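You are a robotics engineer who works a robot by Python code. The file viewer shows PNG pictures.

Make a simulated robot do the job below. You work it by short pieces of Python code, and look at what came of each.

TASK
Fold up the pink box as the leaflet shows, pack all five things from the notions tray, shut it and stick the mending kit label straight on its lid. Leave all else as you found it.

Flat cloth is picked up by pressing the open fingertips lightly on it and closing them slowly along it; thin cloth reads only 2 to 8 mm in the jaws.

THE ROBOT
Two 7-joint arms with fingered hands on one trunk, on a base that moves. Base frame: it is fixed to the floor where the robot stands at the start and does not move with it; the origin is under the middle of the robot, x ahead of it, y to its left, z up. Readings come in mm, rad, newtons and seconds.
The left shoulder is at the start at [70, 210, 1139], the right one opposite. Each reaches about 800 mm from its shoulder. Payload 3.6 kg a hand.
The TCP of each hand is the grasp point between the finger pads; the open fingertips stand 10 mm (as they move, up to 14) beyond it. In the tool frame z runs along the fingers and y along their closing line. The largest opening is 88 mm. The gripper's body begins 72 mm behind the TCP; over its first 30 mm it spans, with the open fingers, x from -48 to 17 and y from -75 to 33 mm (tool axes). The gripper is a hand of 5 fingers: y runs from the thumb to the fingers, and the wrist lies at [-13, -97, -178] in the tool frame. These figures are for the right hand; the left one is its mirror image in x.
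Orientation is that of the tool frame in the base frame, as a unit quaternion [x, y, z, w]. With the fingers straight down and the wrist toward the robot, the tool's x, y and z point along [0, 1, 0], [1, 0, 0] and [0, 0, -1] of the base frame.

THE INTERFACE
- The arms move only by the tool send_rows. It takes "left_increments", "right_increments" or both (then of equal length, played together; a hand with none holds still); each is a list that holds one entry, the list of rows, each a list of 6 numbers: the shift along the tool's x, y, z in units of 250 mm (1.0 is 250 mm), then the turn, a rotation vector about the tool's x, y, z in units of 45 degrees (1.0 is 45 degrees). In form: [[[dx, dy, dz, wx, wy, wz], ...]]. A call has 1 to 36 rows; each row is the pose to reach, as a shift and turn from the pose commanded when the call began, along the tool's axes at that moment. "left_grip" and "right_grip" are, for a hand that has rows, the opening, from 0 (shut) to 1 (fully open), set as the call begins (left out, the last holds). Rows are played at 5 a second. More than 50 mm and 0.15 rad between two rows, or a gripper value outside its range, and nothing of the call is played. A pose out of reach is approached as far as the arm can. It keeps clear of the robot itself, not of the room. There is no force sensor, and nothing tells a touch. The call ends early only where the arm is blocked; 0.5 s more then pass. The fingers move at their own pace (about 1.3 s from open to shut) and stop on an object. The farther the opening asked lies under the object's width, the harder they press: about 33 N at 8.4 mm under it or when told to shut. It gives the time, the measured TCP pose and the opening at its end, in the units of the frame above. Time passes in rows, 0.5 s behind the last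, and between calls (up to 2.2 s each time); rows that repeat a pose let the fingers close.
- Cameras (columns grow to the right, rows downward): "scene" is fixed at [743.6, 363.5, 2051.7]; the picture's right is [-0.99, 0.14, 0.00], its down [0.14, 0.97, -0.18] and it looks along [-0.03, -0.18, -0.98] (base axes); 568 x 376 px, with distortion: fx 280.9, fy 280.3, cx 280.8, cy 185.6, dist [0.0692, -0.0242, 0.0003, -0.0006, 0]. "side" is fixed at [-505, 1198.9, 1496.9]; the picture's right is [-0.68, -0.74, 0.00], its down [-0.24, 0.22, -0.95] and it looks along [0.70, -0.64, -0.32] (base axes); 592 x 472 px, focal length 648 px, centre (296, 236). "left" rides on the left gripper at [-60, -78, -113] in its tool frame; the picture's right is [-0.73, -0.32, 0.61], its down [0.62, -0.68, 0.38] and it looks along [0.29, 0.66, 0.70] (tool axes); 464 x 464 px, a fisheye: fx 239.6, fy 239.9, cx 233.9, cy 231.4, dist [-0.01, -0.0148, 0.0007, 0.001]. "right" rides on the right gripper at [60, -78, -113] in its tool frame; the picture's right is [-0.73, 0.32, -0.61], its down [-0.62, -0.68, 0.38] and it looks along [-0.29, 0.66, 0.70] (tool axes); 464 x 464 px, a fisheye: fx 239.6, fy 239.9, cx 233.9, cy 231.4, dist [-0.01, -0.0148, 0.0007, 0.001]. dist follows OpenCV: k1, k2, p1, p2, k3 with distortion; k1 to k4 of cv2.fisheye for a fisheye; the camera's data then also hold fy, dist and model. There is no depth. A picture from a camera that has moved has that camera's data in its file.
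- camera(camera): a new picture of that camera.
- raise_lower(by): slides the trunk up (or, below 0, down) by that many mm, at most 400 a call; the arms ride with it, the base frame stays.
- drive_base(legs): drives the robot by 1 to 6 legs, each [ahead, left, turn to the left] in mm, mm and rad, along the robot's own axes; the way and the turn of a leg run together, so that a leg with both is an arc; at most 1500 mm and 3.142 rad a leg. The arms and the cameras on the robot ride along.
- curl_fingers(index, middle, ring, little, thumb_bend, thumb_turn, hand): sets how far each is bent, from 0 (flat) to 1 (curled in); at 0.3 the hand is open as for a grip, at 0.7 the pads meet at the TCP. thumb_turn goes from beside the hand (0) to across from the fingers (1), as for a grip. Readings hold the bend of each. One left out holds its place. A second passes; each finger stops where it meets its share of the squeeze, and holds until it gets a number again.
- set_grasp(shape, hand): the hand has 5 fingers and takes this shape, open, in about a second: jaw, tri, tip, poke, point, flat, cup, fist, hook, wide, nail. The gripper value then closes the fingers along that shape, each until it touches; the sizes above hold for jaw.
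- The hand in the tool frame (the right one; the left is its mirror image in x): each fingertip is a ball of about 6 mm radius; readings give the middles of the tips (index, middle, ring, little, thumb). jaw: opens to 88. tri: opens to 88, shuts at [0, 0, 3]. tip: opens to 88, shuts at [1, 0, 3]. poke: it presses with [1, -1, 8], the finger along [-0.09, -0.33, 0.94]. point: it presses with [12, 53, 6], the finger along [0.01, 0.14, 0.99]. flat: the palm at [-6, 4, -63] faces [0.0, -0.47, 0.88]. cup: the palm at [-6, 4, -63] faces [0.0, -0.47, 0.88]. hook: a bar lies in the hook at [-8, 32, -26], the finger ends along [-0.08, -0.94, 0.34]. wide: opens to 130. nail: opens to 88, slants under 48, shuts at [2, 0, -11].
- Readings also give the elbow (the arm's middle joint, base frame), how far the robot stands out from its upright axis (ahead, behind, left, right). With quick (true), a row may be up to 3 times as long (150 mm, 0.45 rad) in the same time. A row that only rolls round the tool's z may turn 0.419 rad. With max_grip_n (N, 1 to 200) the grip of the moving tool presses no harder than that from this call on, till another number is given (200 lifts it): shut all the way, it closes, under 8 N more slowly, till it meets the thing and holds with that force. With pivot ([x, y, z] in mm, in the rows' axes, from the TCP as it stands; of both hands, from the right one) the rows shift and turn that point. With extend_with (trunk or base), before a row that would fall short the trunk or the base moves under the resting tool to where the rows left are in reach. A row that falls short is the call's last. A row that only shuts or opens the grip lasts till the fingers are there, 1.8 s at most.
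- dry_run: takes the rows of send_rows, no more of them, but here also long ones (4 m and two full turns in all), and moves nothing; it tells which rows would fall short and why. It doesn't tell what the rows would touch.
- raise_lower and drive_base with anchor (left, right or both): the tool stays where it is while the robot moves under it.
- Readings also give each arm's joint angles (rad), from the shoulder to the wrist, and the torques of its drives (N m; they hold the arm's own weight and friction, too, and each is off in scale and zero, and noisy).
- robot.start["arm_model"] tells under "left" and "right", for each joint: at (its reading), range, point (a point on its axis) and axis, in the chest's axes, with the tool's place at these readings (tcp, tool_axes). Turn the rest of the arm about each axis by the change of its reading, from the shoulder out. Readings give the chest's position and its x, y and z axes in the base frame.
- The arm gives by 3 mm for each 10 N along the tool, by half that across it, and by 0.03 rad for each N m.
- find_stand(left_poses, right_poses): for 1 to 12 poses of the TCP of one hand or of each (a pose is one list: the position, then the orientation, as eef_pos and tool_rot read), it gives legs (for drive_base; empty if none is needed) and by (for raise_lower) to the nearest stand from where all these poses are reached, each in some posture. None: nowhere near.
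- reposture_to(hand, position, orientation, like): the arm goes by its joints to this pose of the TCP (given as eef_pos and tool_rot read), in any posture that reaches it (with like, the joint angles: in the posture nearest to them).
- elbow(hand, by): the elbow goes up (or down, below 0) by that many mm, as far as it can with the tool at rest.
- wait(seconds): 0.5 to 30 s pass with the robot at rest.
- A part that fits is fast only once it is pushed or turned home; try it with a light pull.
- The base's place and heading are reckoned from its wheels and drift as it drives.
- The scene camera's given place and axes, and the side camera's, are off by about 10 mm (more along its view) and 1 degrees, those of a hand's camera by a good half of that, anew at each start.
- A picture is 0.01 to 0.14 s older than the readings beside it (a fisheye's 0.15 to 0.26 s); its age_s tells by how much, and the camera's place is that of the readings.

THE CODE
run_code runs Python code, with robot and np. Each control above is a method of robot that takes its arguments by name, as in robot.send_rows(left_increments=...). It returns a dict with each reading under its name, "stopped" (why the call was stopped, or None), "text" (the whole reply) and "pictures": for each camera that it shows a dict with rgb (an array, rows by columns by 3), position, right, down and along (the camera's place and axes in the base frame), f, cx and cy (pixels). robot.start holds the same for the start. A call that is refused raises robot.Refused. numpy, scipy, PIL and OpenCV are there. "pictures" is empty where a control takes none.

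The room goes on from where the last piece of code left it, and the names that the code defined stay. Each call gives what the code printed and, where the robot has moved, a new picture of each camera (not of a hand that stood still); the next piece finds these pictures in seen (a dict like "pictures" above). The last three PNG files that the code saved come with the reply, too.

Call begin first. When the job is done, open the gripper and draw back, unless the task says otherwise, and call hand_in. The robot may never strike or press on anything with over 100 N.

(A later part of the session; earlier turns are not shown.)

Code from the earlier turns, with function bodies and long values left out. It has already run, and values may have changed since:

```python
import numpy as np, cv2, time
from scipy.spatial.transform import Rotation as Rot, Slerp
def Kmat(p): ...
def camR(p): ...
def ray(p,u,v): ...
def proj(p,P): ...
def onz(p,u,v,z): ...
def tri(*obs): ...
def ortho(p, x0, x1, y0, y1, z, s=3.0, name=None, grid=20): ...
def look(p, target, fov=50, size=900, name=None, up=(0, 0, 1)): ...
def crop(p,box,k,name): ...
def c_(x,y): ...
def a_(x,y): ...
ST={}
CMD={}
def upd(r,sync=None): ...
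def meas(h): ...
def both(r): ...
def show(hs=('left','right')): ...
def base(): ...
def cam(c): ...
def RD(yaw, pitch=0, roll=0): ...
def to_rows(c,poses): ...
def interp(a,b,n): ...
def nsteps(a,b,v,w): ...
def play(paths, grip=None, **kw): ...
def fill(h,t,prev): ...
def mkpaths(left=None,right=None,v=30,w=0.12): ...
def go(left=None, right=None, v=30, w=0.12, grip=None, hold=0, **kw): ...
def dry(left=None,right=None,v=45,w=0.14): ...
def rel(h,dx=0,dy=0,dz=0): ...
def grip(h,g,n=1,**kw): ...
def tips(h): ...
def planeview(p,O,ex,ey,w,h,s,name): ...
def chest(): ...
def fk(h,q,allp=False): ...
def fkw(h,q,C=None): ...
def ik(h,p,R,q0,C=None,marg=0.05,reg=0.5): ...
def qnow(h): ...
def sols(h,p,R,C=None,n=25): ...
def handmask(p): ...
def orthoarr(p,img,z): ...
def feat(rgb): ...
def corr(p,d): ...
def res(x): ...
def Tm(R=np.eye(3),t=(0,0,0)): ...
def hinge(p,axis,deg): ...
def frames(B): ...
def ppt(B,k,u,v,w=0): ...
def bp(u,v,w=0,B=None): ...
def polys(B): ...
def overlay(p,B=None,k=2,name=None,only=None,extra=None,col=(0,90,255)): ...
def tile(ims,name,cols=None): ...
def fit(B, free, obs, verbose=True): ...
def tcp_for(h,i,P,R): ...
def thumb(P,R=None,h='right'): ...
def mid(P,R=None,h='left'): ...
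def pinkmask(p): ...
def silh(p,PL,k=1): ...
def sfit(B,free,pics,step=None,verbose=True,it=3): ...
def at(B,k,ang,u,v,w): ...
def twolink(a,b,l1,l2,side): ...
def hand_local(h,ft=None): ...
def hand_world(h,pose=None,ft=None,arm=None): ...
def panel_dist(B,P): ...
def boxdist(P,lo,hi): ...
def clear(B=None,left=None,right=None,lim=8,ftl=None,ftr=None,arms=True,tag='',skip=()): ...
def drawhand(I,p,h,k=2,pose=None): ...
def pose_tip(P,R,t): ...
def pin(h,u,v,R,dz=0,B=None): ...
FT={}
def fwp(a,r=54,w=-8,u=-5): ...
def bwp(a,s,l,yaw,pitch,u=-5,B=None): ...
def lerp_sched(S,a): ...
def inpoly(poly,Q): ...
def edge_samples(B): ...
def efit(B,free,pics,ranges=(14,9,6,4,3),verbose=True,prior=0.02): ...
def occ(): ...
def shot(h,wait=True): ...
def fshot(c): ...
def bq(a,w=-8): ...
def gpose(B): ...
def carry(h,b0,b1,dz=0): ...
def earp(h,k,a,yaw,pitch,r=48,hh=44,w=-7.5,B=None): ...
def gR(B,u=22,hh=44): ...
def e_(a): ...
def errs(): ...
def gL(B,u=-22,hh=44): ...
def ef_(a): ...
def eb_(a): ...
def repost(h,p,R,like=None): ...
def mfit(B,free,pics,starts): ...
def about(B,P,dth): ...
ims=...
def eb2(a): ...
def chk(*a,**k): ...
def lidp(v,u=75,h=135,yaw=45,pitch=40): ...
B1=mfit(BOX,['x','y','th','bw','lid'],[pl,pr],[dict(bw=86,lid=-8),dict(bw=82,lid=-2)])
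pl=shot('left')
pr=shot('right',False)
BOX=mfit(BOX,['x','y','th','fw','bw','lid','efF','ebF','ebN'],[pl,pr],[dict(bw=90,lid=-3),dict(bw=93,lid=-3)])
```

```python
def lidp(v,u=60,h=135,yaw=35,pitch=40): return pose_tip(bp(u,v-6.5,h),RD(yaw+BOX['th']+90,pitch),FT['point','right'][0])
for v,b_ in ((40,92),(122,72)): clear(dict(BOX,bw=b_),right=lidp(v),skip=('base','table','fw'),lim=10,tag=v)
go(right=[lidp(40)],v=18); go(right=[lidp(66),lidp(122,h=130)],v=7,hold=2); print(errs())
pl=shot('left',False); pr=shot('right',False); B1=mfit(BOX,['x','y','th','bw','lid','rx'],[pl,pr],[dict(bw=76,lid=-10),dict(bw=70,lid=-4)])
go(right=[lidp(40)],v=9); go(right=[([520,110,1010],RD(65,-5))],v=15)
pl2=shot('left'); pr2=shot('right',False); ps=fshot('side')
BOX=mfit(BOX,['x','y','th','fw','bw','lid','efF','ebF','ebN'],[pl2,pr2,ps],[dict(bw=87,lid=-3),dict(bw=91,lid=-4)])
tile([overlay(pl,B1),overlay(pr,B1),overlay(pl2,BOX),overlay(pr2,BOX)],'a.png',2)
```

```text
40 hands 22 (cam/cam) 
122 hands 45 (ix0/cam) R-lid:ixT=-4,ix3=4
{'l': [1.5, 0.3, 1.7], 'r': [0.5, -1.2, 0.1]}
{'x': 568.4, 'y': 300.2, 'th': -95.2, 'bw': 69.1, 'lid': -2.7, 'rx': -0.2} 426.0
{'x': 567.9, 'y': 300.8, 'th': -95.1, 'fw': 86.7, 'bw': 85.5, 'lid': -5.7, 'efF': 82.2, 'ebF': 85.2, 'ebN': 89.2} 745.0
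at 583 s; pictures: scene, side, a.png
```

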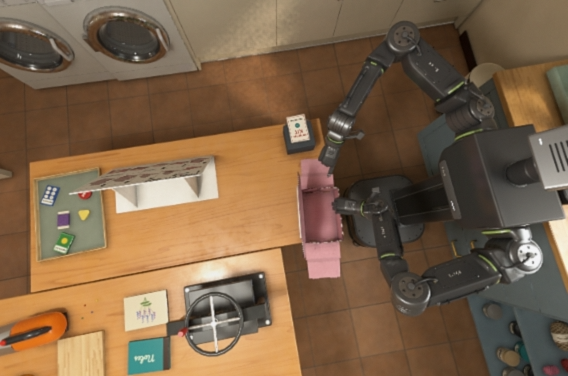

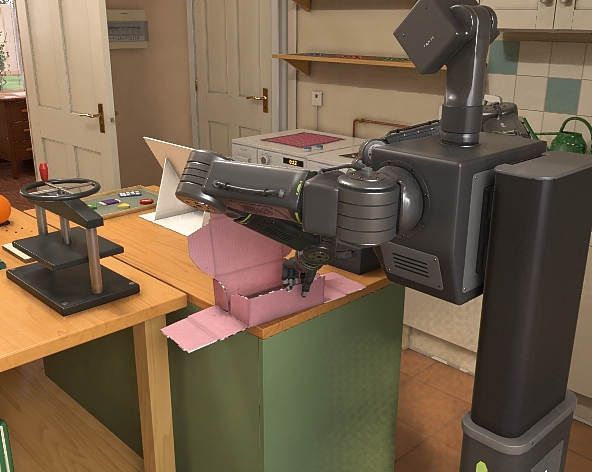

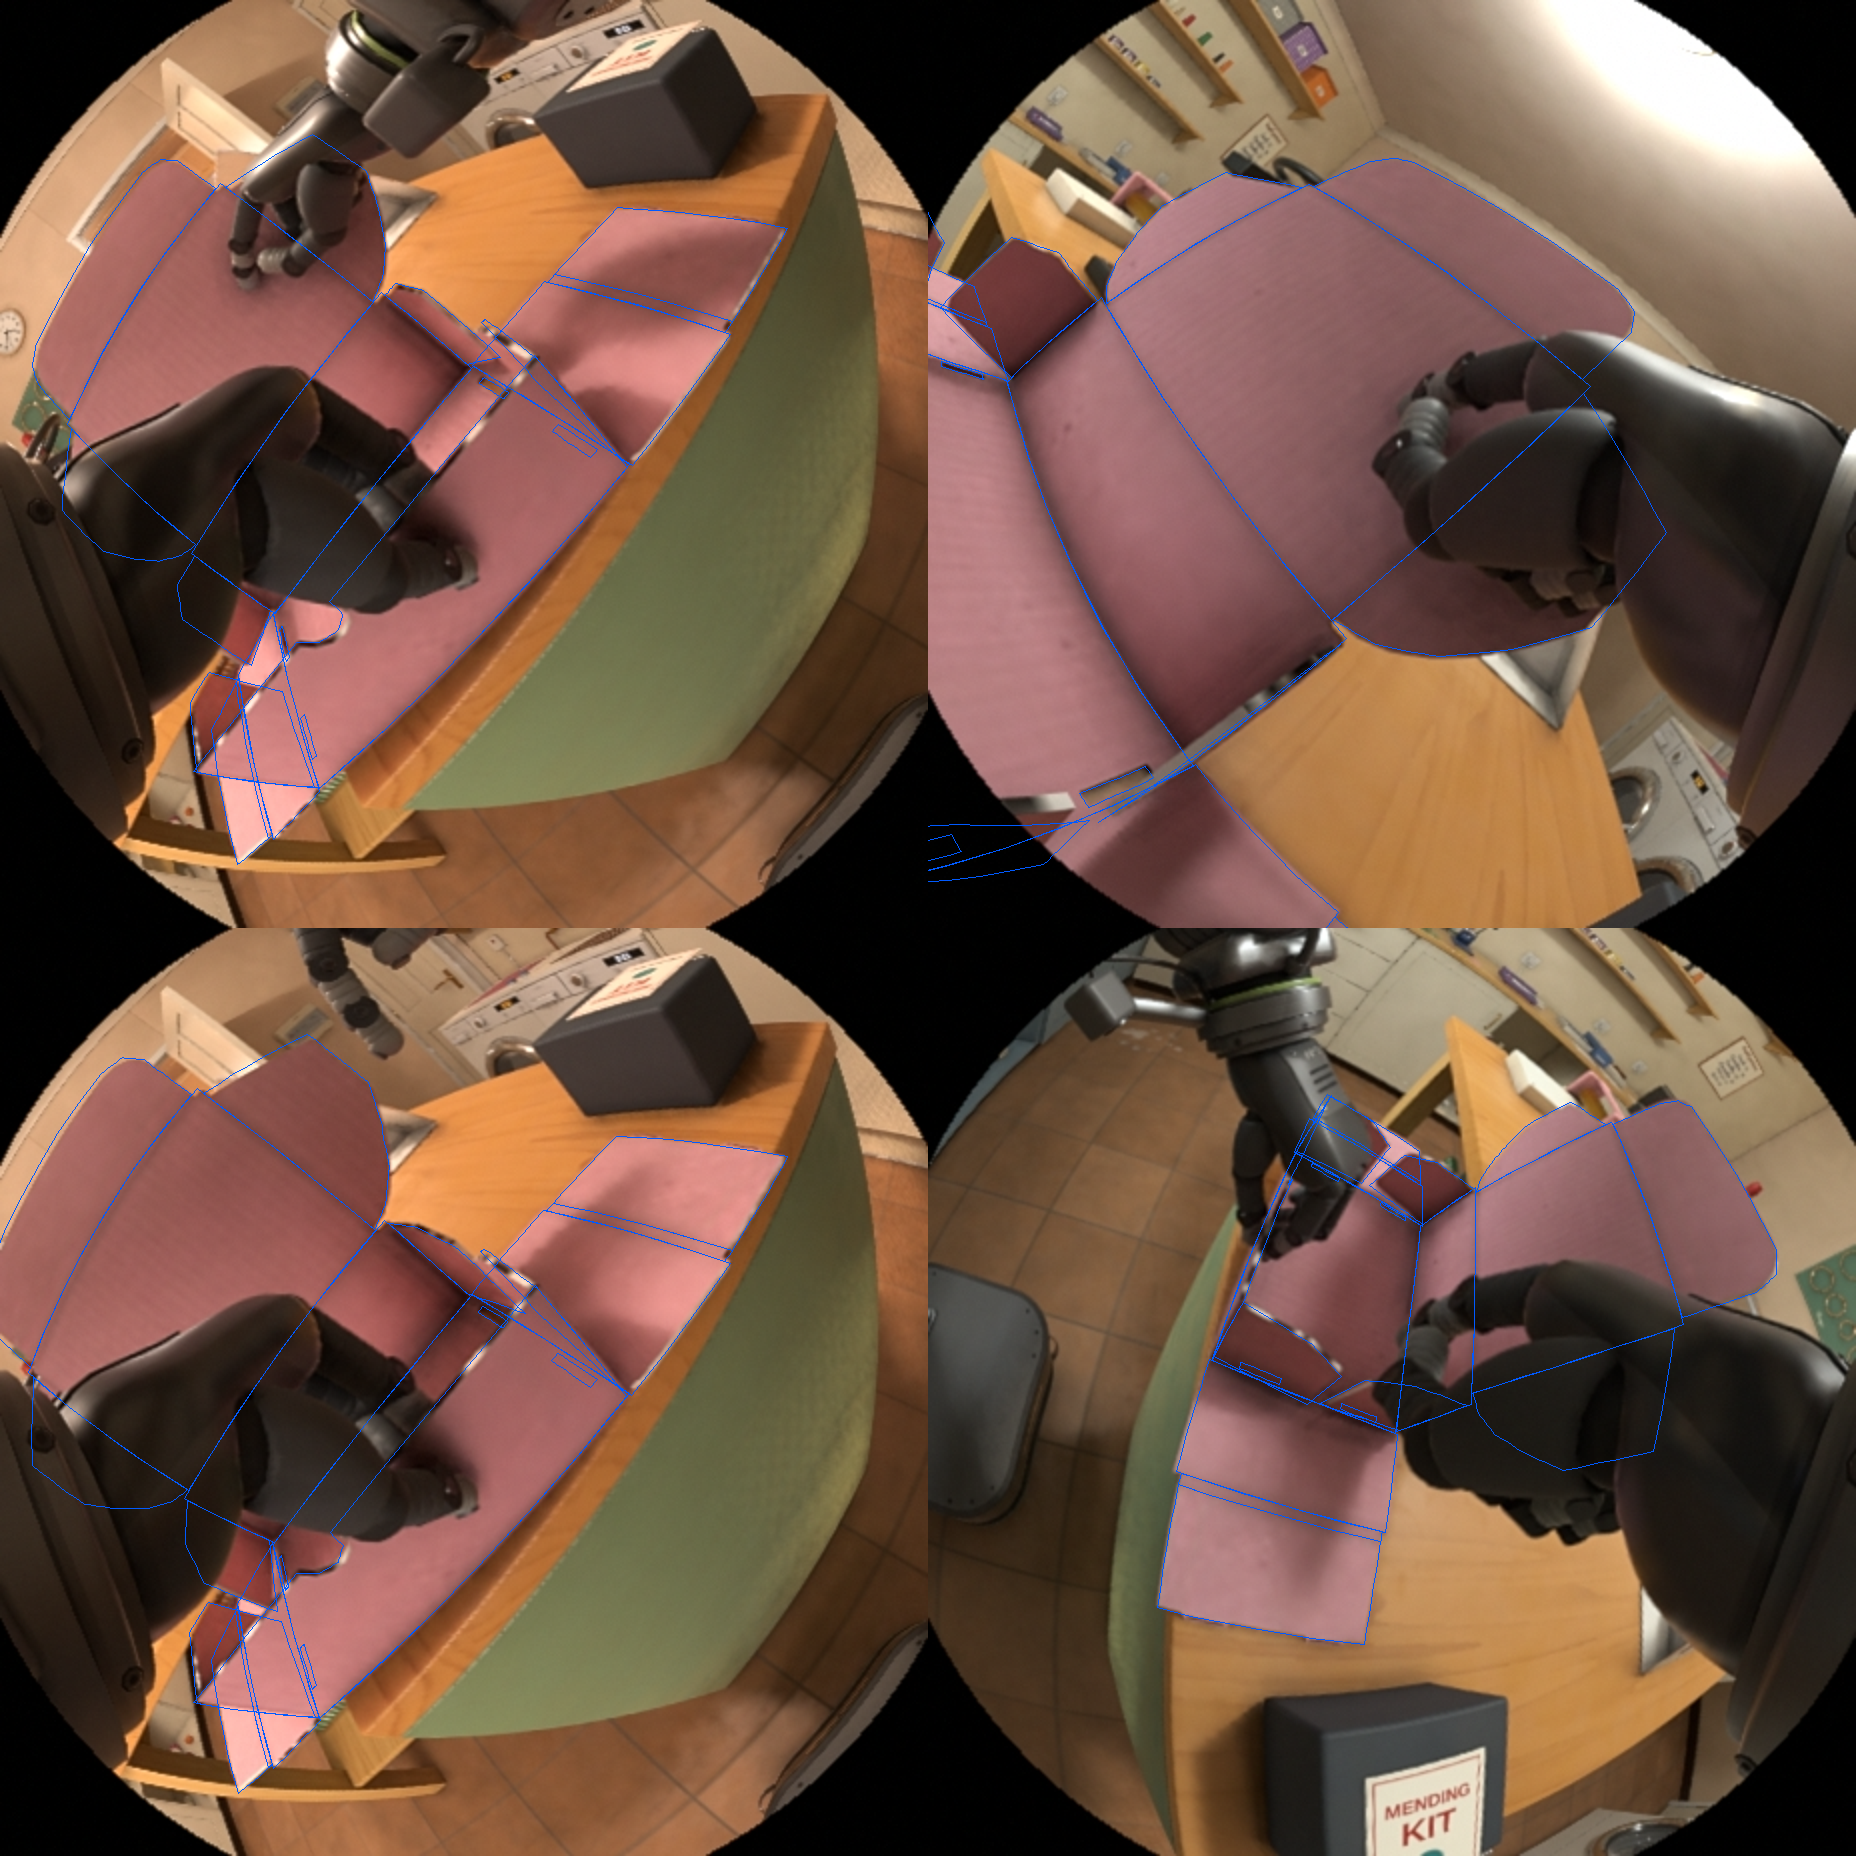

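```python
b=dict(BOX); tgt=about(b,CMD['left'][0],-106-b['th']); print(tgt)
go(left=[rel('left',0,0,4.5)],v=4); w_=carry('left',b,tgt); w_=(w_[0],w_[1]*Rot.from_rotvec([np.radians(7),0,0]))
go(left=[w_],v=5,w=0.035); go(left=[rel('left',0,0,-4)],v=4); show(['left'])
upd(robot.set_grasp(shape='flat',hand='right'))
pl=shot('left'); pr=shot('right',False); ps=fshot('side')
BOX=mfit(b,['x','y','th','fw','bw','lid','efF','ebF'],[pl,pr,ps],[tgt,about(b,CMD['left'][0],-108-b['th'])])
tile([overlay(pl,BOX),overlay(pr,BOX)],'a.png',2)
print(bp(165,-69.5),bp(200,-66),bp(130,-69.5)); print(ST['right_fingertips'])
ti=FT['flat','right'][0]
def wl_(a,v,pitch,r=58,w=-8.5): return pose_tip(at(BOX,'sF',a,106+r,v,w),RD(BOX['th']+90+8,pitch),ti)
for a,v,pt in ((-6,-85,32),(-6,-58,32),(10,-58,32),(25,-50,28),(45,-48,24),(62,-48,20)):
    clear(dict(BOX,sF=max(a,0)),right=wl_(a,v,pt),skip=('base',),lim=10,tag=a)
```

```text
{'x': np.float64(573.2943758539623), 'y': np.float64(285.69674841192113), 'th': -106.0}
left pos [493.1 265.4 907.1] err [1.7 0.4 1.6] rot err deg [-0.2 -0.4  0.2] w 0.2 q [1.69, 0.29, -2.21, 2.0, 0.57, -0.86, 1.68] elb [417.4, 568.7, 1252.4]
{'x': 571.1, 'y': 283.5, 'th': -107.2, 'fw': 88.3, 'bw': 85.6, 'lid': -1.9, 'efF': 88.0, 'ebF': 86.3} 663.0
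[455.9 146.4 863. ] [448.9 112.  863. ] [466.3 179.9 863. ]
[[10.2, 79.9, -20.1], [-9.0, 89.0, -16.8], [-27.1, 82.3, -20.2], [-44.7, 61.3, -26.4], [33.9, 47.0, -39.2]]
-6 hands 116 (ixT/thT) L-fw:mdT=-2,ixT=-2,thT=-1 | R-sF:mdT=7 | R-pF:mdT=8 | R-iF:mdT=8
-6 hands 105 (ixT/thT) L-fw:mdT=-2,ixT=-2,thT=-1 | R-sF:ix2=2,ix3=3,md2=4 | R-pF:md2=3,md3=4,mdT=5 | R-iF:md2=3,md3=4,rg3=4
10 hands 100 (ixT/thT) L-fw:mdT=-2,ixT=-2,thT=-1 | R-sF:ix3=-3,ix2=0,ixT=1 | R-pF:md3=1,md2=2,mdT=3 | R-iF:md3=1,md2=2,mdT=3
25 hands 90 (ixT/thT) L-fw:mdT=-2,ixT=-2,thT=-1 | R-sF:ix2=-7,ix3=-3,ixT=1 | R-pF:ix2=-2,ix3=3,md2=4 | R-iF:md2=4,ix2=5,md3=6
45 hands 78 (ixT/thT) L-fw:mdT=-2,ixT=-2,thT=-1 | R-sF:ix2=-6,ix3=-2,ixT=1 | R-pF:ix2=-4,ix3=2,ixT=8 | R-iF:ix2=2,ix3=8,md2=10
62 hands 67 (ix3/thT) L-fw:mdT=-2,ixT=-2,thT=-1 | R-sF:ix2=-3,ix3=-1,ixT=1 | R-pF:ix2=-3,ix3=2,ixT=8 | R-iF:ix2=1,ix3=7
at 588 s; pictures: scene, left, side, a.png
```

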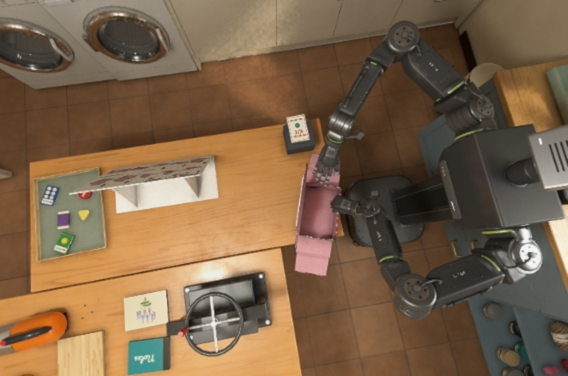

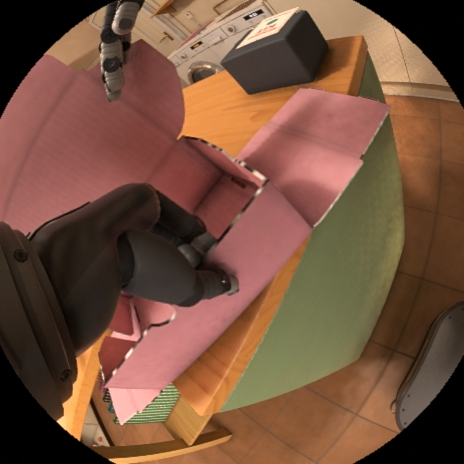

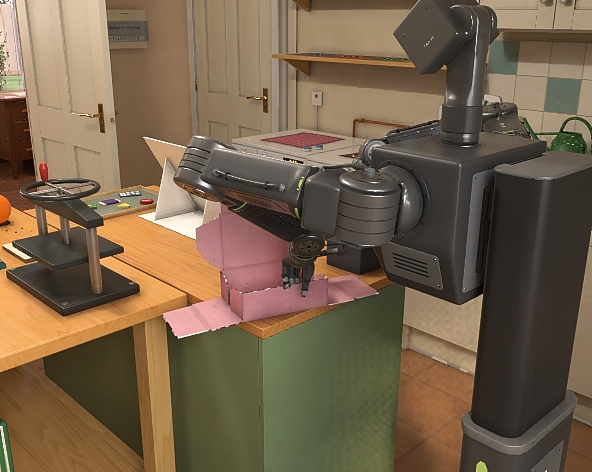

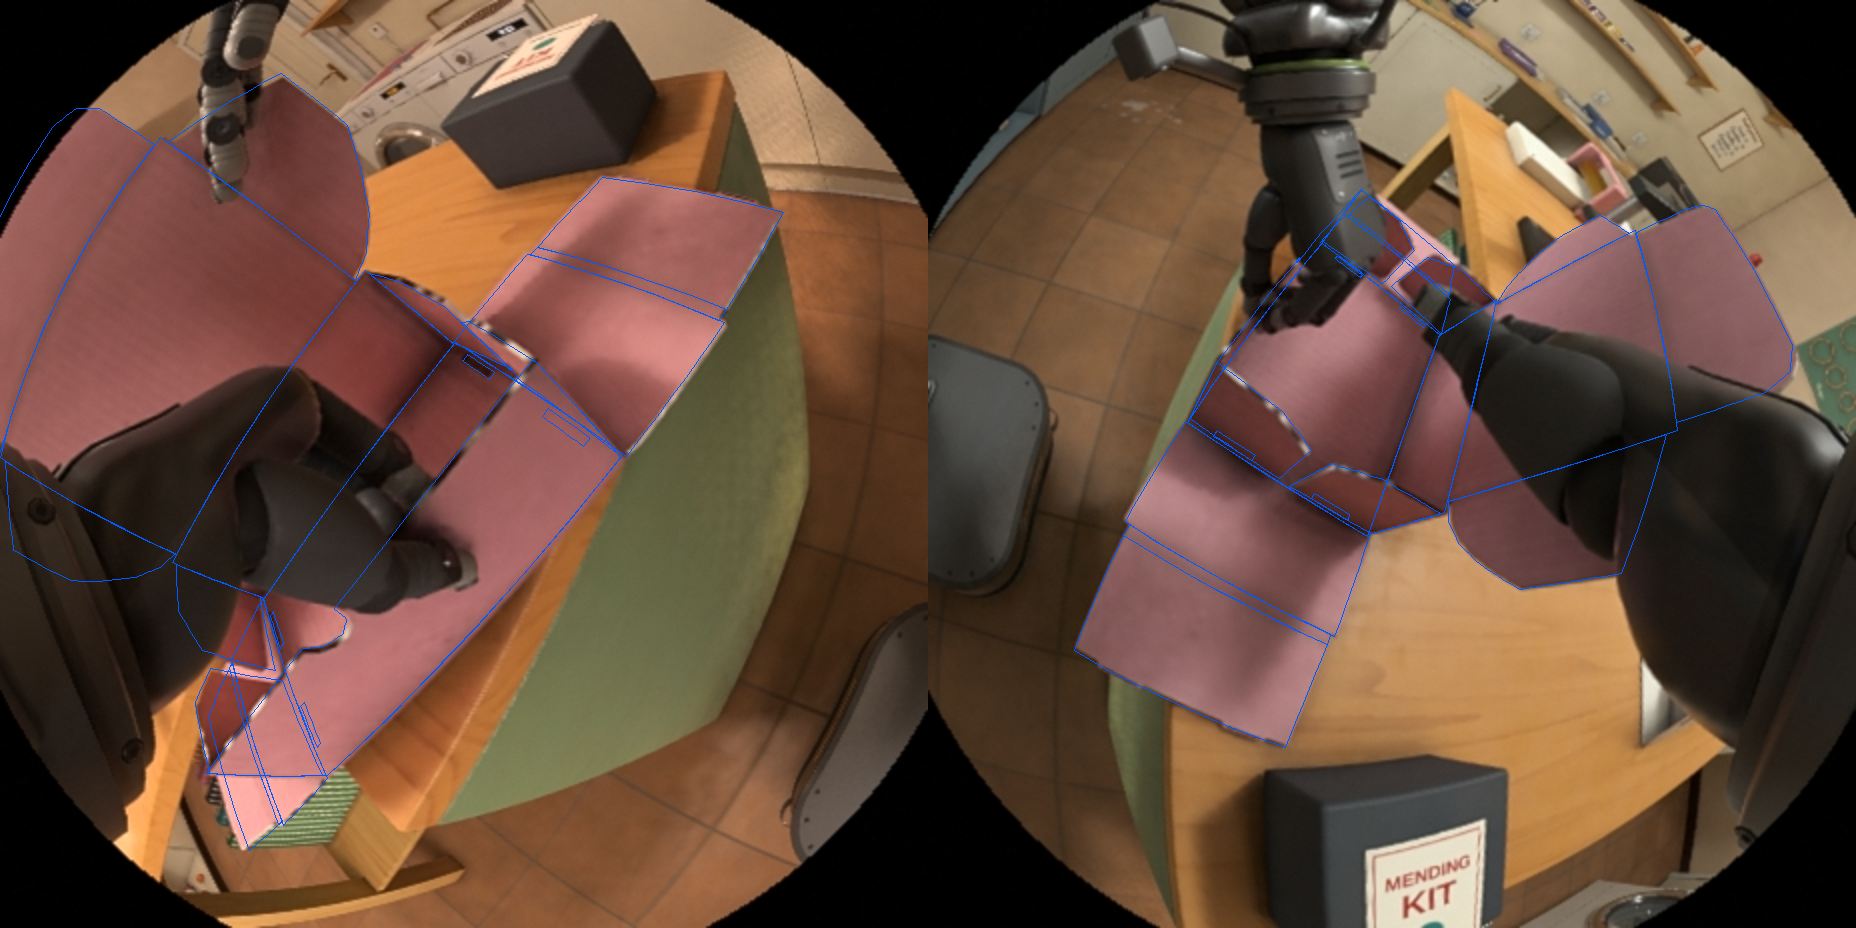

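```python
def wl_(a,v,pitch,r=58,w=-9,yaw=12): return pose_tip(at(BOX,'sF',a,106+r,v,w),RD(yaw,pitch),ti)
pre=[([400,130,1010],RD(30,20)),(wl_(-6,-95,30)[0]+[0,0,90],RD(12,30)),wl_(-6,-95,32),wl_(-6,-60,32)]
lift=[wl_(a,np.interp(a,[0,12,30,62],[-60,-58,-52,-50]),np.interp(a,[0,20,62],[32,30,22]),w=np.interp(a,[0,20,62],[-9,-12,-11])) for a in range(-2,63,4)]
for w_ in pre: clear(BOX,right=w_,skip=('base','fw'),lim=10)
for a,w_ in list(zip(range(-2,63,4),lift))[1::5]: clear(dict(BOX,sF=a),right=w_,skip=('base','fw'),lim=10,tag=a)
d=dry(right=pre+lift); assert 'every row' in d['text']
go(right=pre[:3],v=20); go(right=pre[3:],v=8); show(['right'])
ims=[]; B1=dict(BOX)
for seg,a in ((lift[:8],26),(lift[8:],62)):
    go(right=seg,v=6); print(a,errs())
    pl=shot('left',False); pr=shot('right',False)
    B1=mfit(B1,['x','y','th','sF','iF','ry'],[pl,pr],[dict(sF=a-2),dict(sF=a-9)]); ims+=[overlay(pl,B1),overlay(pr,B1)]
    if abs(B1['th']-BOX['th'])>3 or abs(B1['ry'])>3: break
tile(ims,'a.png',2)
```

```text
hands 69 (cam/thT) right IK err 58 q [1.33, 1.51, -1.79, 2.46, 0.58, -0.39, 0.88]
 hands 97 (cam/thT) 
 hands 119 (ixT/ixT) R-sF:mdT=9 | R-iF:rgT=10
 hands 116 (ixT/ixT) R-sF:ix2=2,ix3=3,md3=5 | R-pF:md2=3,md3=4,ix2=5 | R-iF:md2=2,rg2=2,lt2=3 | R-table:mdT=7
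2 hands 114 (ixT/ixT) R-sF:ix3=-2,ix2=0,mdT=1 | R-pF:md3=-1,md2=0,mdT=1 | R-iF:md2=-3,rg2=-2,md3=-1 | R-table:mdT=7
22 hands 107 (ix2/ixT) R-sF:ix2=-1,ix3=2,ixT=5 | R-pF:ix2=0,ix3=4,md3=8 | R-iF:ix2=3,md2=8,md3=8
42 hands 94 (ix2/ixT) R-sF:ix2=2,ix3=3,ixT=4 | R-pF:ix2=2,ix3=4 | R-iF:ix2=3,ix3=9
62 hands 78 (ix2/ixT) R-sF:ixT=4,ix3=5,ix2=6 | R-pF:ix2=5,ix3=6,ixT=10 | R-iF:ix2=6,ix3=10
right hand would fall short: row 5, 6, 7, 8, 9, 10, 11, 12 (row 5: joint 4 at its end (1 is at the shoulder); short by 20.0 mm and 0.122 rad; another posture of the arm reaches the last pose; with extend_with the robot looks for a place from which the rows are in reach)
right fingertips at the last pose, as now bent (base frame): [[481.0, 162.0, 908.0], [494.0, 145.0, 908.0], [490.0, 126.0, 909.0], [472.0, 104.0, 908.0], [439.0, 177.0, 913.0]]
Traceback (most recent call last):
  File "code73", line 7, in <module>
    d=dry(right=pre+lift); assert 'every row' in d['text']
                                  ^^^^^^^^^^^^^^^^^^^^^^^^
AssertionError
at 588 s; pictures: scene, side
```

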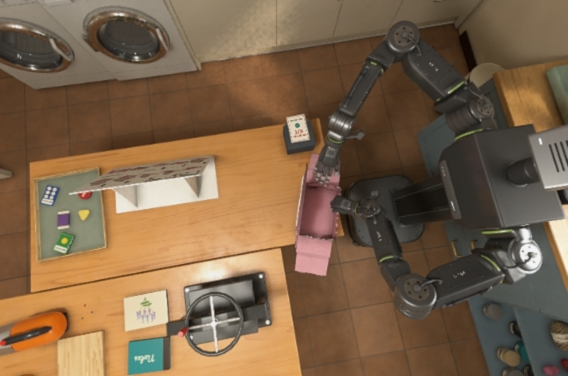

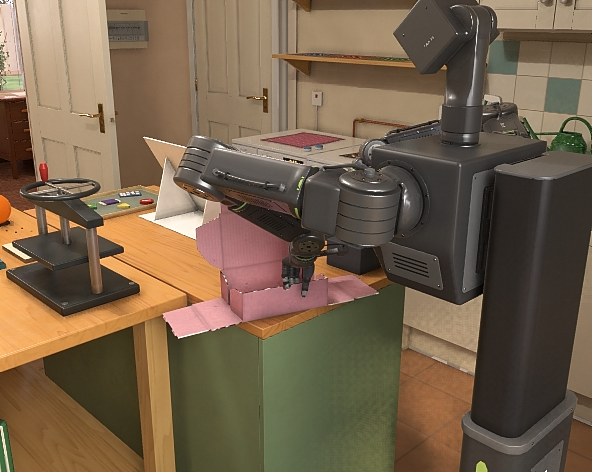

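```python
pre=[pose_tip([460,135,975],RD(58,8),ti),pose_tip([422,135,900],RD(40,22),ti),wl_(-6,-95,32,yaw=16),wl_(-7,-60,32)]
for w_ in pre: clear(BOX,right=w_,skip=('base','fw'),lim=10)
for w_ in interp(pre[1],pre[2],3): clear(BOX,right=w_,skip=('base','fw'),lim=10,arms=False)
d=dry(right=pre+lift); assert 'every row' in d['text']
go(right=pre[:3],v=18); go(right=pre[3:],v=8); show(['right'])
ims=[]; B1=dict(BOX)
for seg,a in ((lift[:8],26),(lift[8:],62)):
    go(right=seg,v=6); print(a,errs())
    pl=shot('left',False); pr=shot('right',False)
    B1=mfit(B1,['x','y','th','sF','iF','ry'],[pl,pr],[dict(sF=a-2),dict(sF=a-9)]); ims+=[overlay(pl,B1),overlay(pr,B1)]
    if abs(B1['th']-BOX['th'])>3 or abs(B1['ry'])>3: break
tile(ims,'a.png',2)
```

```text
hands 105 (ix0/mdT) 
 hands 127 (ix2/mdT) 
 hands 119 (ixT/ixT) R-sF:mdT=8 | R-iF:rgT=9
 hands 116 (ixT/ixT) R-sF:ix2=3,ix3=4,md3=6 | R-pF:md2=4,md3=5,ix2=5 | R-iF:md2=3,rg2=3,lt2=4 | R-table:mdT=7
 hands 123 (ixT/ixT) 
 hands 119 (ixT/ixT) R-sF:mdT=1 | R-pF:mdT=4,rgT=8 | R-iF:rgT=-1,ltT=3,mdT=5
 hands 119 (ixT/ixT) R-sF:mdT=8 | R-iF:rgT=9
every row is in reach
right fingertips at the last pose, as now bent (base frame): [[481.0, 162.0, 908.0], [494.0, 145.0, 908.0], [490.0, 126.0, 909.0], [472.0, 104.0, 908.0], [439.0, 177.0, 913.0]]
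right pos [411.7 123.8 786.7] err [ 0.7 -0.6 -0.3] rot err deg [-0.1  0.1 -0. ] w 80.6 q [0.37, 1.0, -1.61, 2.04, -1.01, -1.08, 1.96] elb [189.5, -159.4, 1052.4]
26 {'l': [2.0, 0.1, 2.1], 'r': [2.0, 1.4, -1.5]}
{'x': 571.8, 'y': 285.2, 'th': -106.7, 'sF': 21.0, 'iF': -2.8, 'ry': -0.5} 358.0
62 {'l': [2.0, 0.3, 1.7], 'r': [2.2, -0.0, 0.1]}
{'x': 571.1, 'y': 286.1, 'th': -105.6, 'sF': 57.6, 'iF': 0.4, 'ry': 0.2} 330.0
at 599 s; pictures: scene, right, side, a.png
```

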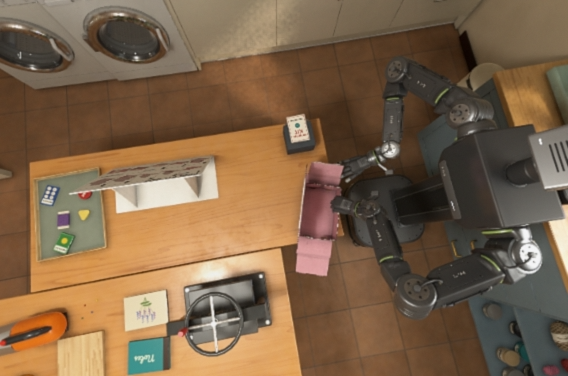

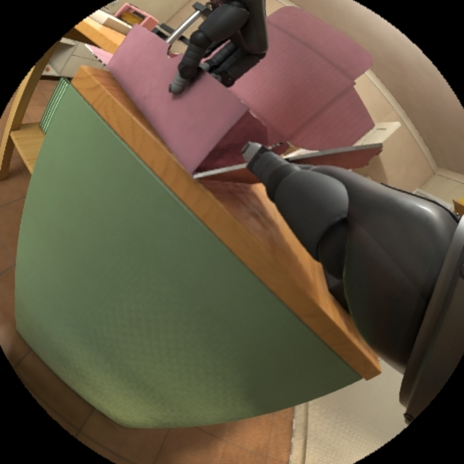

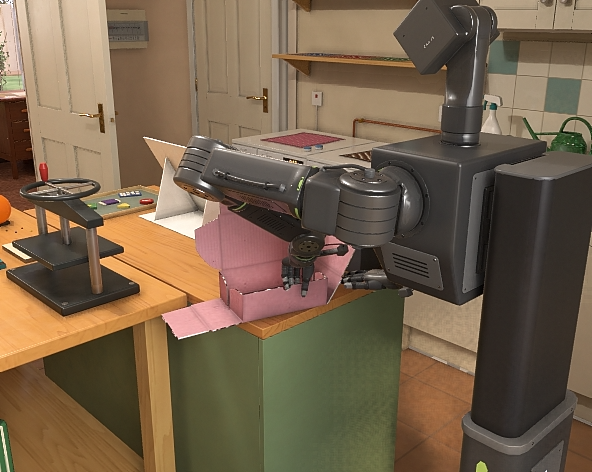

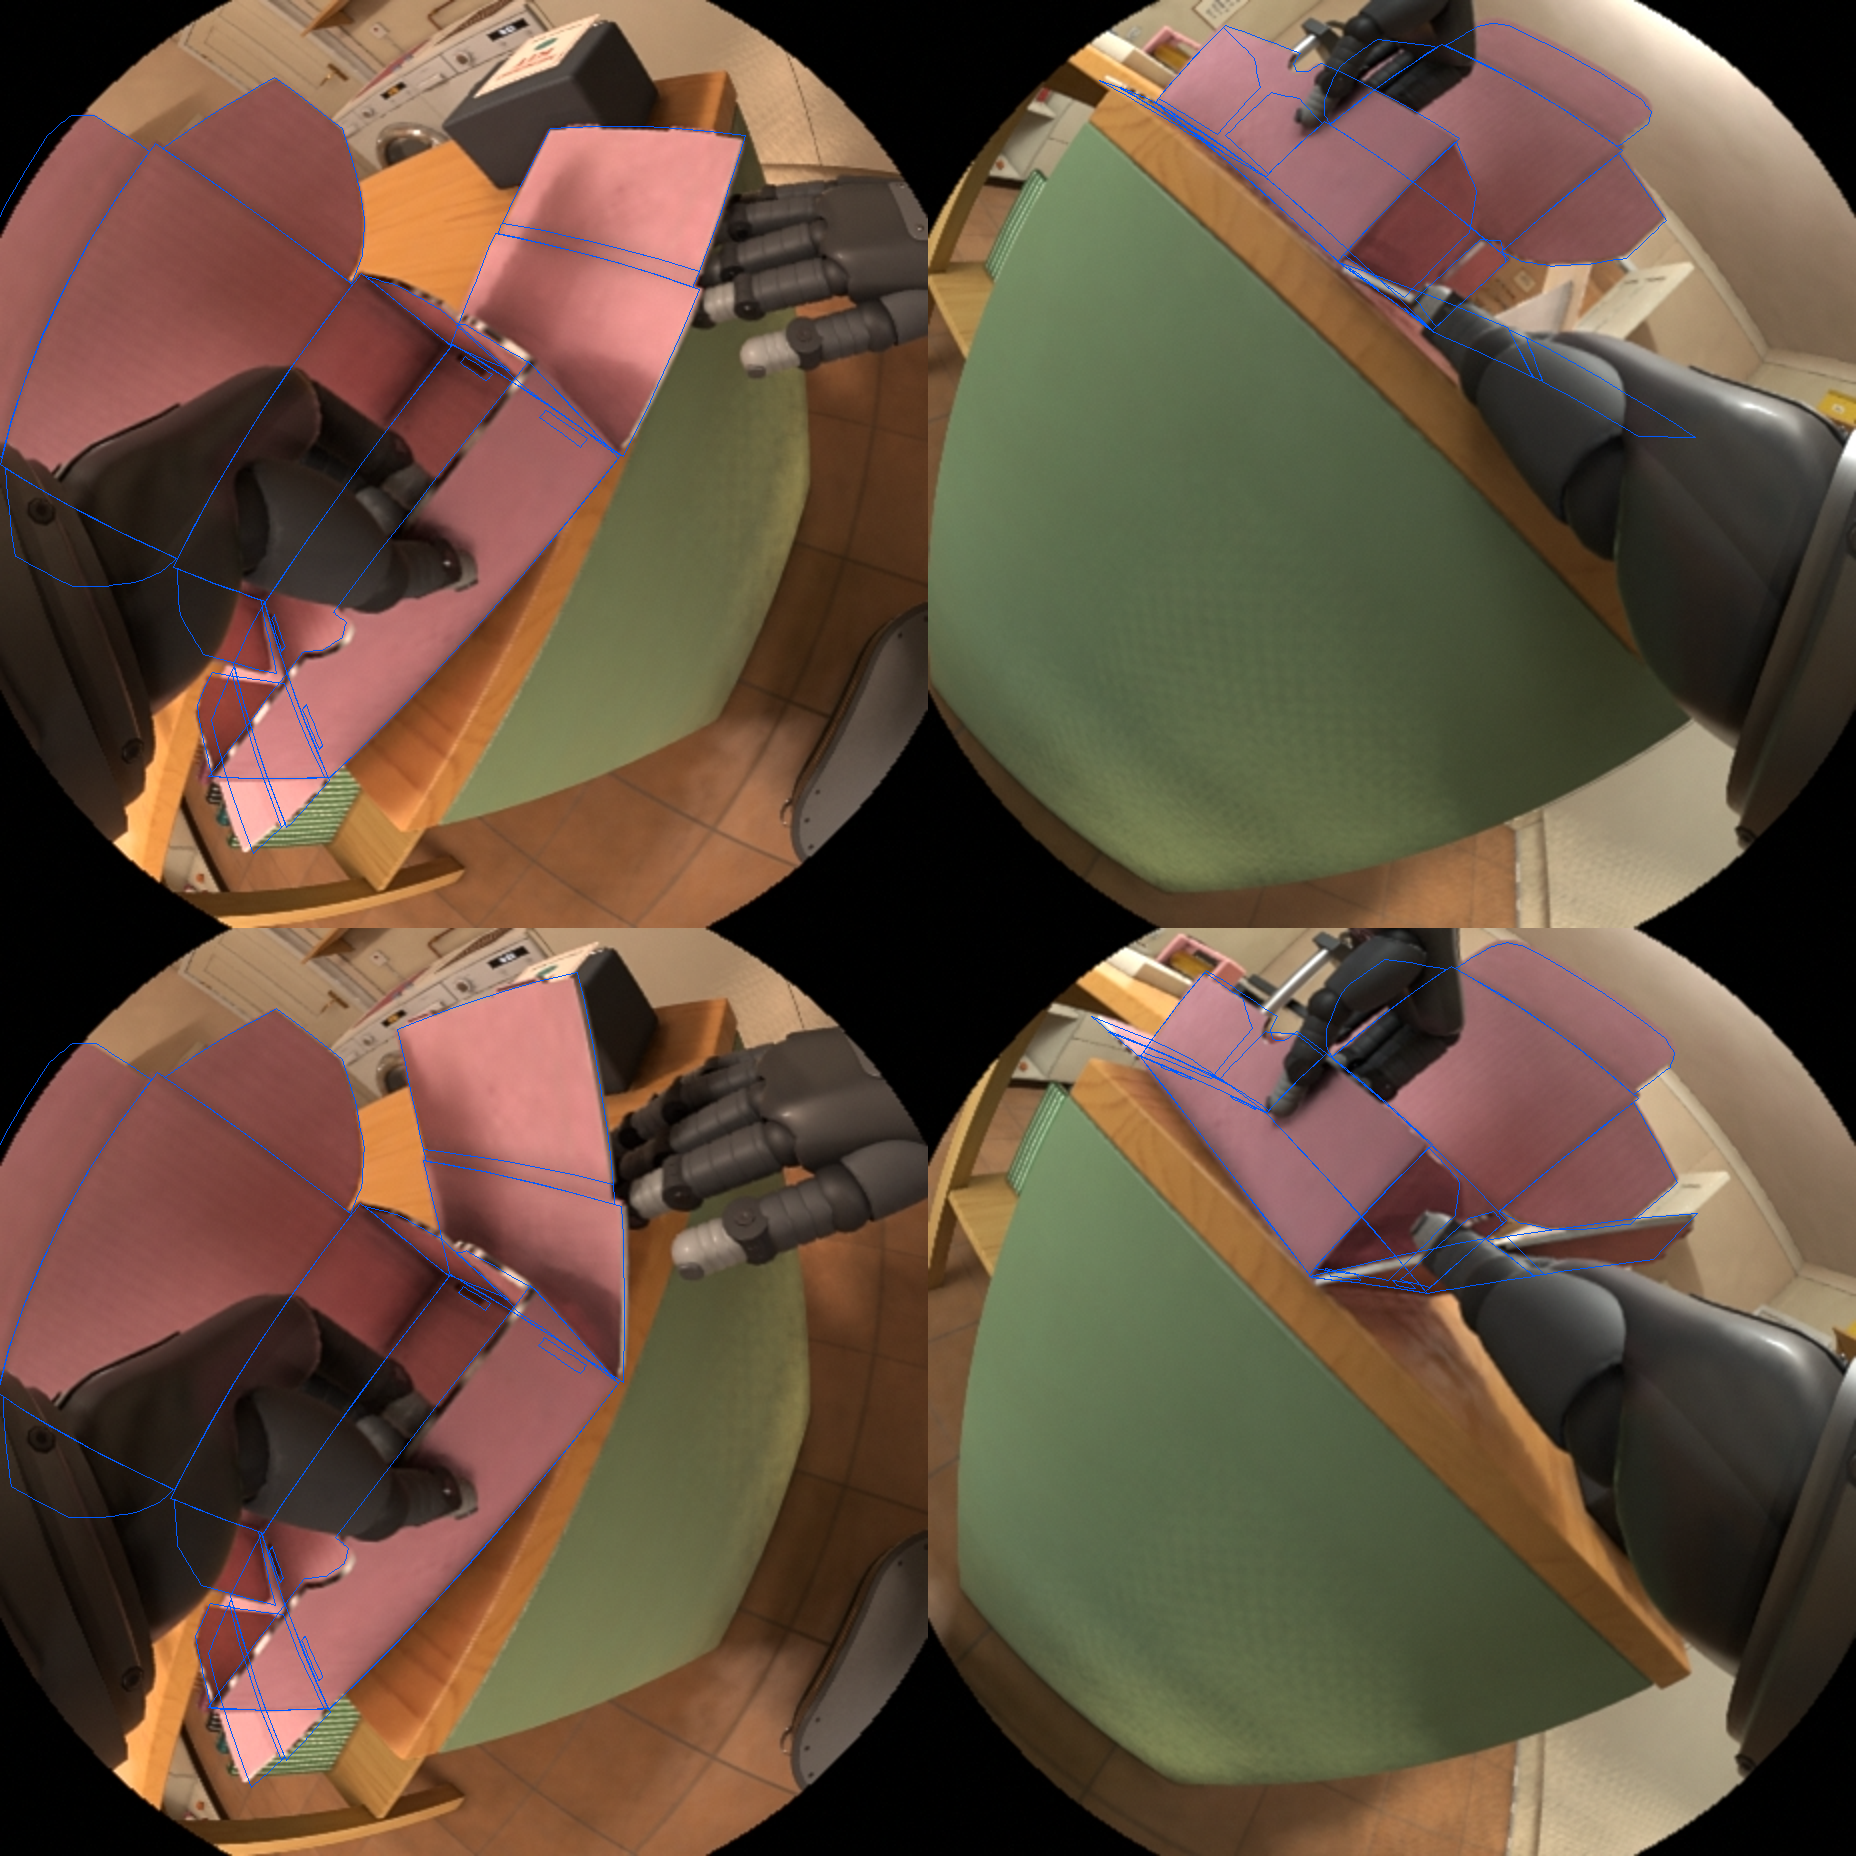

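```python
BOX.update(x=B1['x'],y=B1['y'],th=B1['th'])
def w2(a): return wl_(a,np.interp(a,[62,90],[-50,-28]),np.interp(a,[62,90],[22,12]),r=56,w=np.interp(a,[62,80,92],[-11,-12,-14]),yaw=np.interp(a,[62,90],[12,50]))
for a in (66,78,92): clear(dict(BOX,sF=min(a,90)),right=w2(a),skip=('base','fw'),lim=10,tag=a)
seg=[w2(a) for a in range(65,93,3)]
d=dry(right=seg); assert 'every row' in d['text']
go(right=seg,v=6,w=0.08); print(errs())
pl=shot('left',False); pr=shot('right',False)
B1=mfit(B1,['x','y','th','sF','iF','ry'],[pl,pr],[dict(sF=88),dict(sF=82)])
tile([overlay(pl,B1),overlay(pr,B1)],'a.png',2)
```

```text
66 hands 73 (ix2/ixT) R-sF:ixT=4,ix3=6,ix2=9 | R-pF:ix2=9,ix3=9
78 hands 64 (ix2/ixT) R-sF:ixT=5,ix3=10
92 hands 55 (ix2/ixT) R-efF:ixT=5,mdT=5 | R-sF:ixT=5,mdT=6
every row is in reach
right fingertips at the last pose, as now bent (base frame): [[512.0, 179.0, 918.0], [531.0, 173.0, 913.0], [542.0, 157.0, 919.0], [543.0, 129.0, 925.0], [470.0, 167.0, 931.0]]
{'l': [2.0, 0.5, 1.4], 'r': [0.5, 0.8, -1.9]}
{'x': 570.4, 'y': 287.4, 'th': -104.3, 'sF': 87.3, 'iF': 0.1, 'ry': 1.5} 320.0
at 605 s; pictures: scene, right, side, a.png
```

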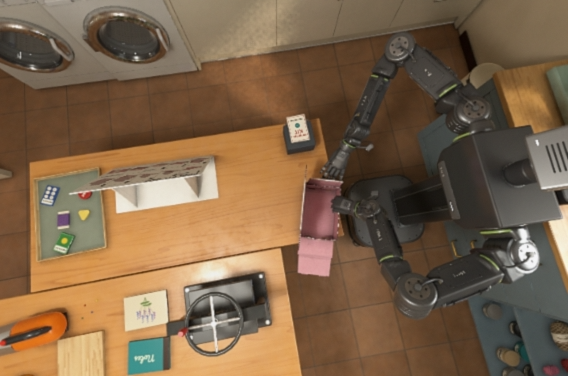

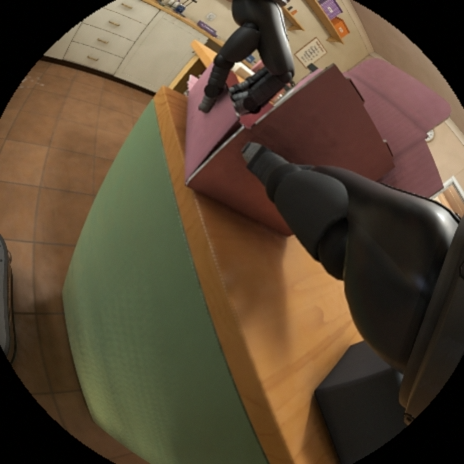

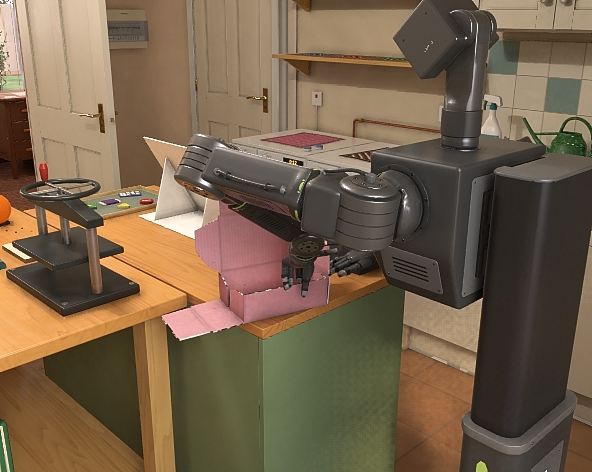

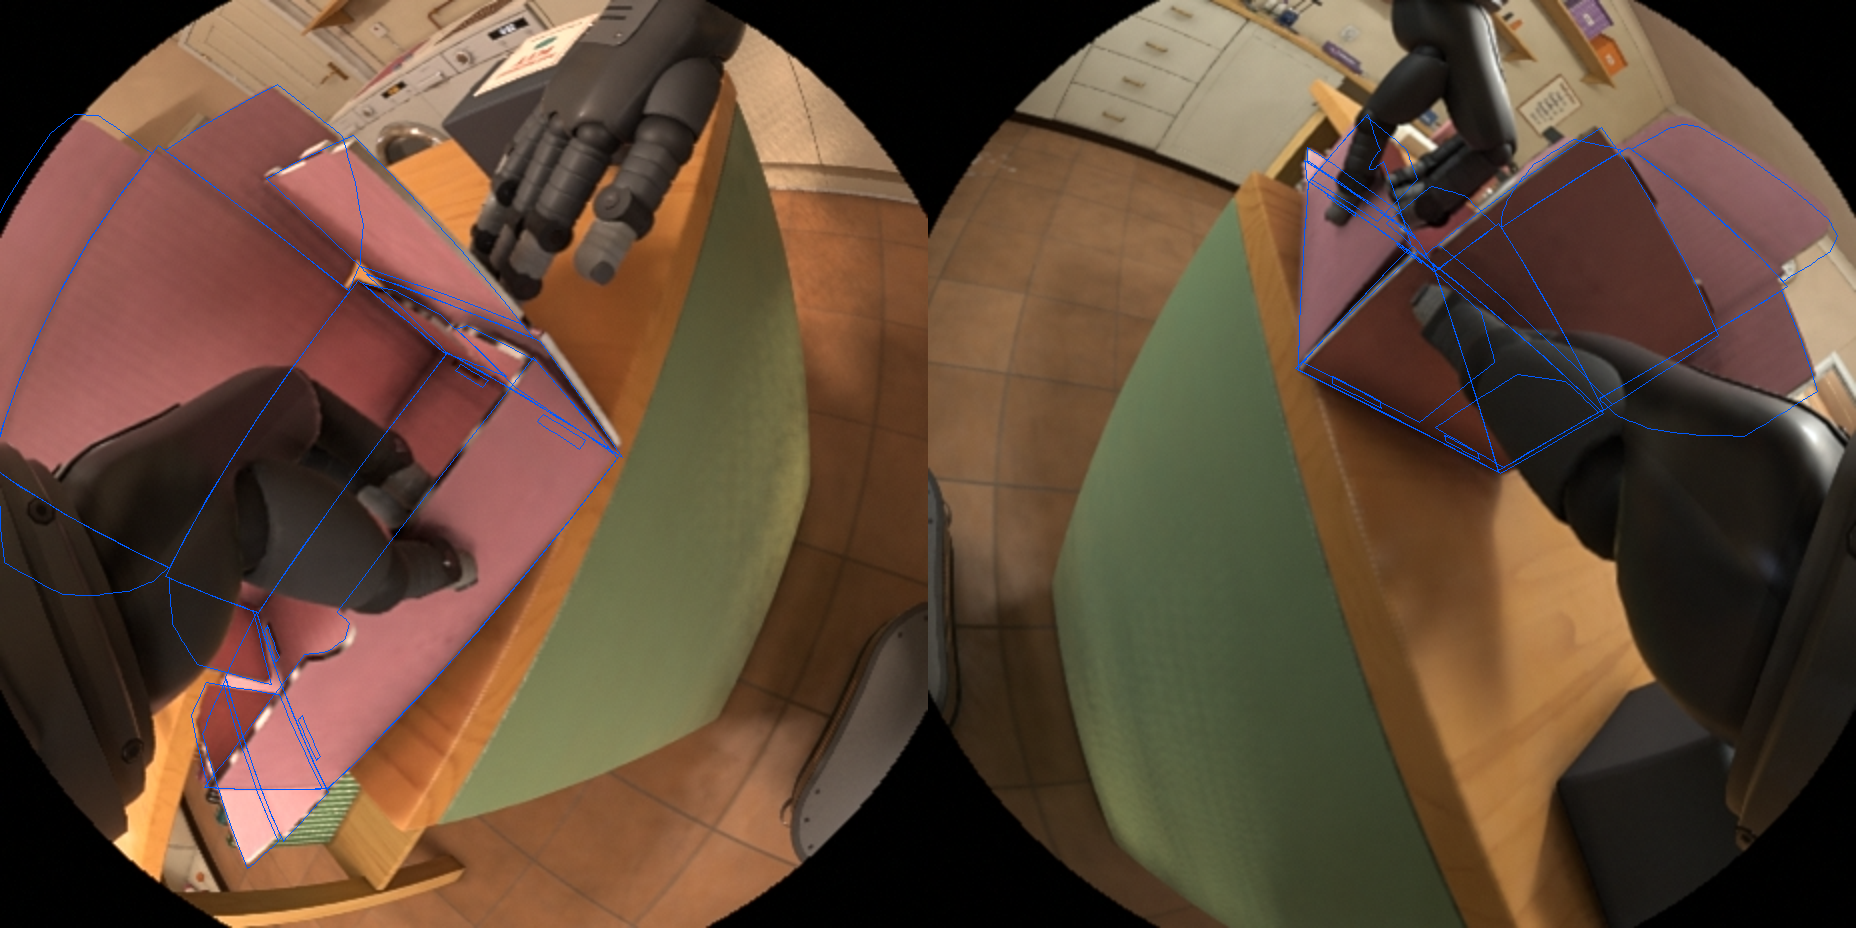

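```python
import inspect, os
show()
print(BOX); print(B1)
print(os.listdir('/workdir/runs/start0')[:60])
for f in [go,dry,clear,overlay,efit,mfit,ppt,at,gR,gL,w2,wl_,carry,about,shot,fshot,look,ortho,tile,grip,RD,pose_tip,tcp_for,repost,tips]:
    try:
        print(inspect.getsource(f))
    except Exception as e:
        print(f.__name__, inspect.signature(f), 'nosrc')
```

```text
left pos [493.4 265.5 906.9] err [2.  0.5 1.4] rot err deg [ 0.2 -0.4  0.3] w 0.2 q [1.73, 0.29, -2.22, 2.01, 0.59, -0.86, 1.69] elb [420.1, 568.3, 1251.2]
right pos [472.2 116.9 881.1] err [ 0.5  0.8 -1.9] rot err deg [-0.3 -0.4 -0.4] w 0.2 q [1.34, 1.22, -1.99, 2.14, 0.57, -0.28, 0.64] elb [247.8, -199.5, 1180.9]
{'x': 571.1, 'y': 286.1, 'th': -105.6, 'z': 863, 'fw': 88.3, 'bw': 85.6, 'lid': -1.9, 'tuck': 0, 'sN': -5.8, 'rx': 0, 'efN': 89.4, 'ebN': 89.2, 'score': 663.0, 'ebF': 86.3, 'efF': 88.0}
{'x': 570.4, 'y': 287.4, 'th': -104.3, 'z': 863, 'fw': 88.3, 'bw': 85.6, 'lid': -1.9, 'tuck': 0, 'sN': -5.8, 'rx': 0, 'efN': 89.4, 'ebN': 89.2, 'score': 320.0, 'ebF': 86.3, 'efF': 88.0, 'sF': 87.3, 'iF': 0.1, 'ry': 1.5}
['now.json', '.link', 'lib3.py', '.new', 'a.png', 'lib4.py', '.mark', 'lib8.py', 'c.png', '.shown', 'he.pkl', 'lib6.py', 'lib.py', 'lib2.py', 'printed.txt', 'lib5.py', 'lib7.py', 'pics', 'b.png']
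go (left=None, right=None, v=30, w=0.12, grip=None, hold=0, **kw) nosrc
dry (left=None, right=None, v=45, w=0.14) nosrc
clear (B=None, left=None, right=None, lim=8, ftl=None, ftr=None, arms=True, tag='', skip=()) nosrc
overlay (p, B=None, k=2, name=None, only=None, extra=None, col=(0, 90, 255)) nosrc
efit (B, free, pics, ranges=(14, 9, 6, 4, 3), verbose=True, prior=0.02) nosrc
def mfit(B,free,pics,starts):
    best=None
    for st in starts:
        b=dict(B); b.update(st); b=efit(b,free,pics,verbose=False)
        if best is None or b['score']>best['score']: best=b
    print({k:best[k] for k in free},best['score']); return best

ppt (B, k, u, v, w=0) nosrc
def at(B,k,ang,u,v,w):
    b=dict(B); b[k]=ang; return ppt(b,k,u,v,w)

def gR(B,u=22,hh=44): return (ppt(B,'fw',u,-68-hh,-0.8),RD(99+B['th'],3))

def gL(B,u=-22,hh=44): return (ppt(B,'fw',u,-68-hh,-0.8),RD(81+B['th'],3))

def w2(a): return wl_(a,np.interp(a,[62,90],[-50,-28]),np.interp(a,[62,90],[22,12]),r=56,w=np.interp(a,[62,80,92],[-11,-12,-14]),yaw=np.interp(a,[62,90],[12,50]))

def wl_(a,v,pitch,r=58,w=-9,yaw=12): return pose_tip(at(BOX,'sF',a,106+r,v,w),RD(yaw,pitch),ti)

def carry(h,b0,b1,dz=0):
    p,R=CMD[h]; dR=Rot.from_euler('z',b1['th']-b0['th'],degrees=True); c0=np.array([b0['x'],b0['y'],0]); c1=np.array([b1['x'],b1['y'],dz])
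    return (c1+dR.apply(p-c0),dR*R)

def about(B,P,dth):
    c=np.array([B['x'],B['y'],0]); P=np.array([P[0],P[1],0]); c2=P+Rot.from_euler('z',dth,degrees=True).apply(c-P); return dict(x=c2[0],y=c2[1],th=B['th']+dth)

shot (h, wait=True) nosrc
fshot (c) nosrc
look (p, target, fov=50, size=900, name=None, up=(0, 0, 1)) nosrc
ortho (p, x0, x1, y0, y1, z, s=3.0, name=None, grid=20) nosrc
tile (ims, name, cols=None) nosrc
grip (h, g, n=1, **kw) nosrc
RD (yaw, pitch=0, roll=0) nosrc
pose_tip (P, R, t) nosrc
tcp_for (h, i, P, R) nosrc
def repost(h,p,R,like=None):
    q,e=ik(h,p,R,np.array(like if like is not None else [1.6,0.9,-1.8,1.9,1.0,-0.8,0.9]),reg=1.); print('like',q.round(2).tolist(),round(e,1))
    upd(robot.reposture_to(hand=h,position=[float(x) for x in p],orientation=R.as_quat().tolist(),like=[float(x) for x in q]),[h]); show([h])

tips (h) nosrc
at 605 s; pictures: none, as the robot has not moved
```

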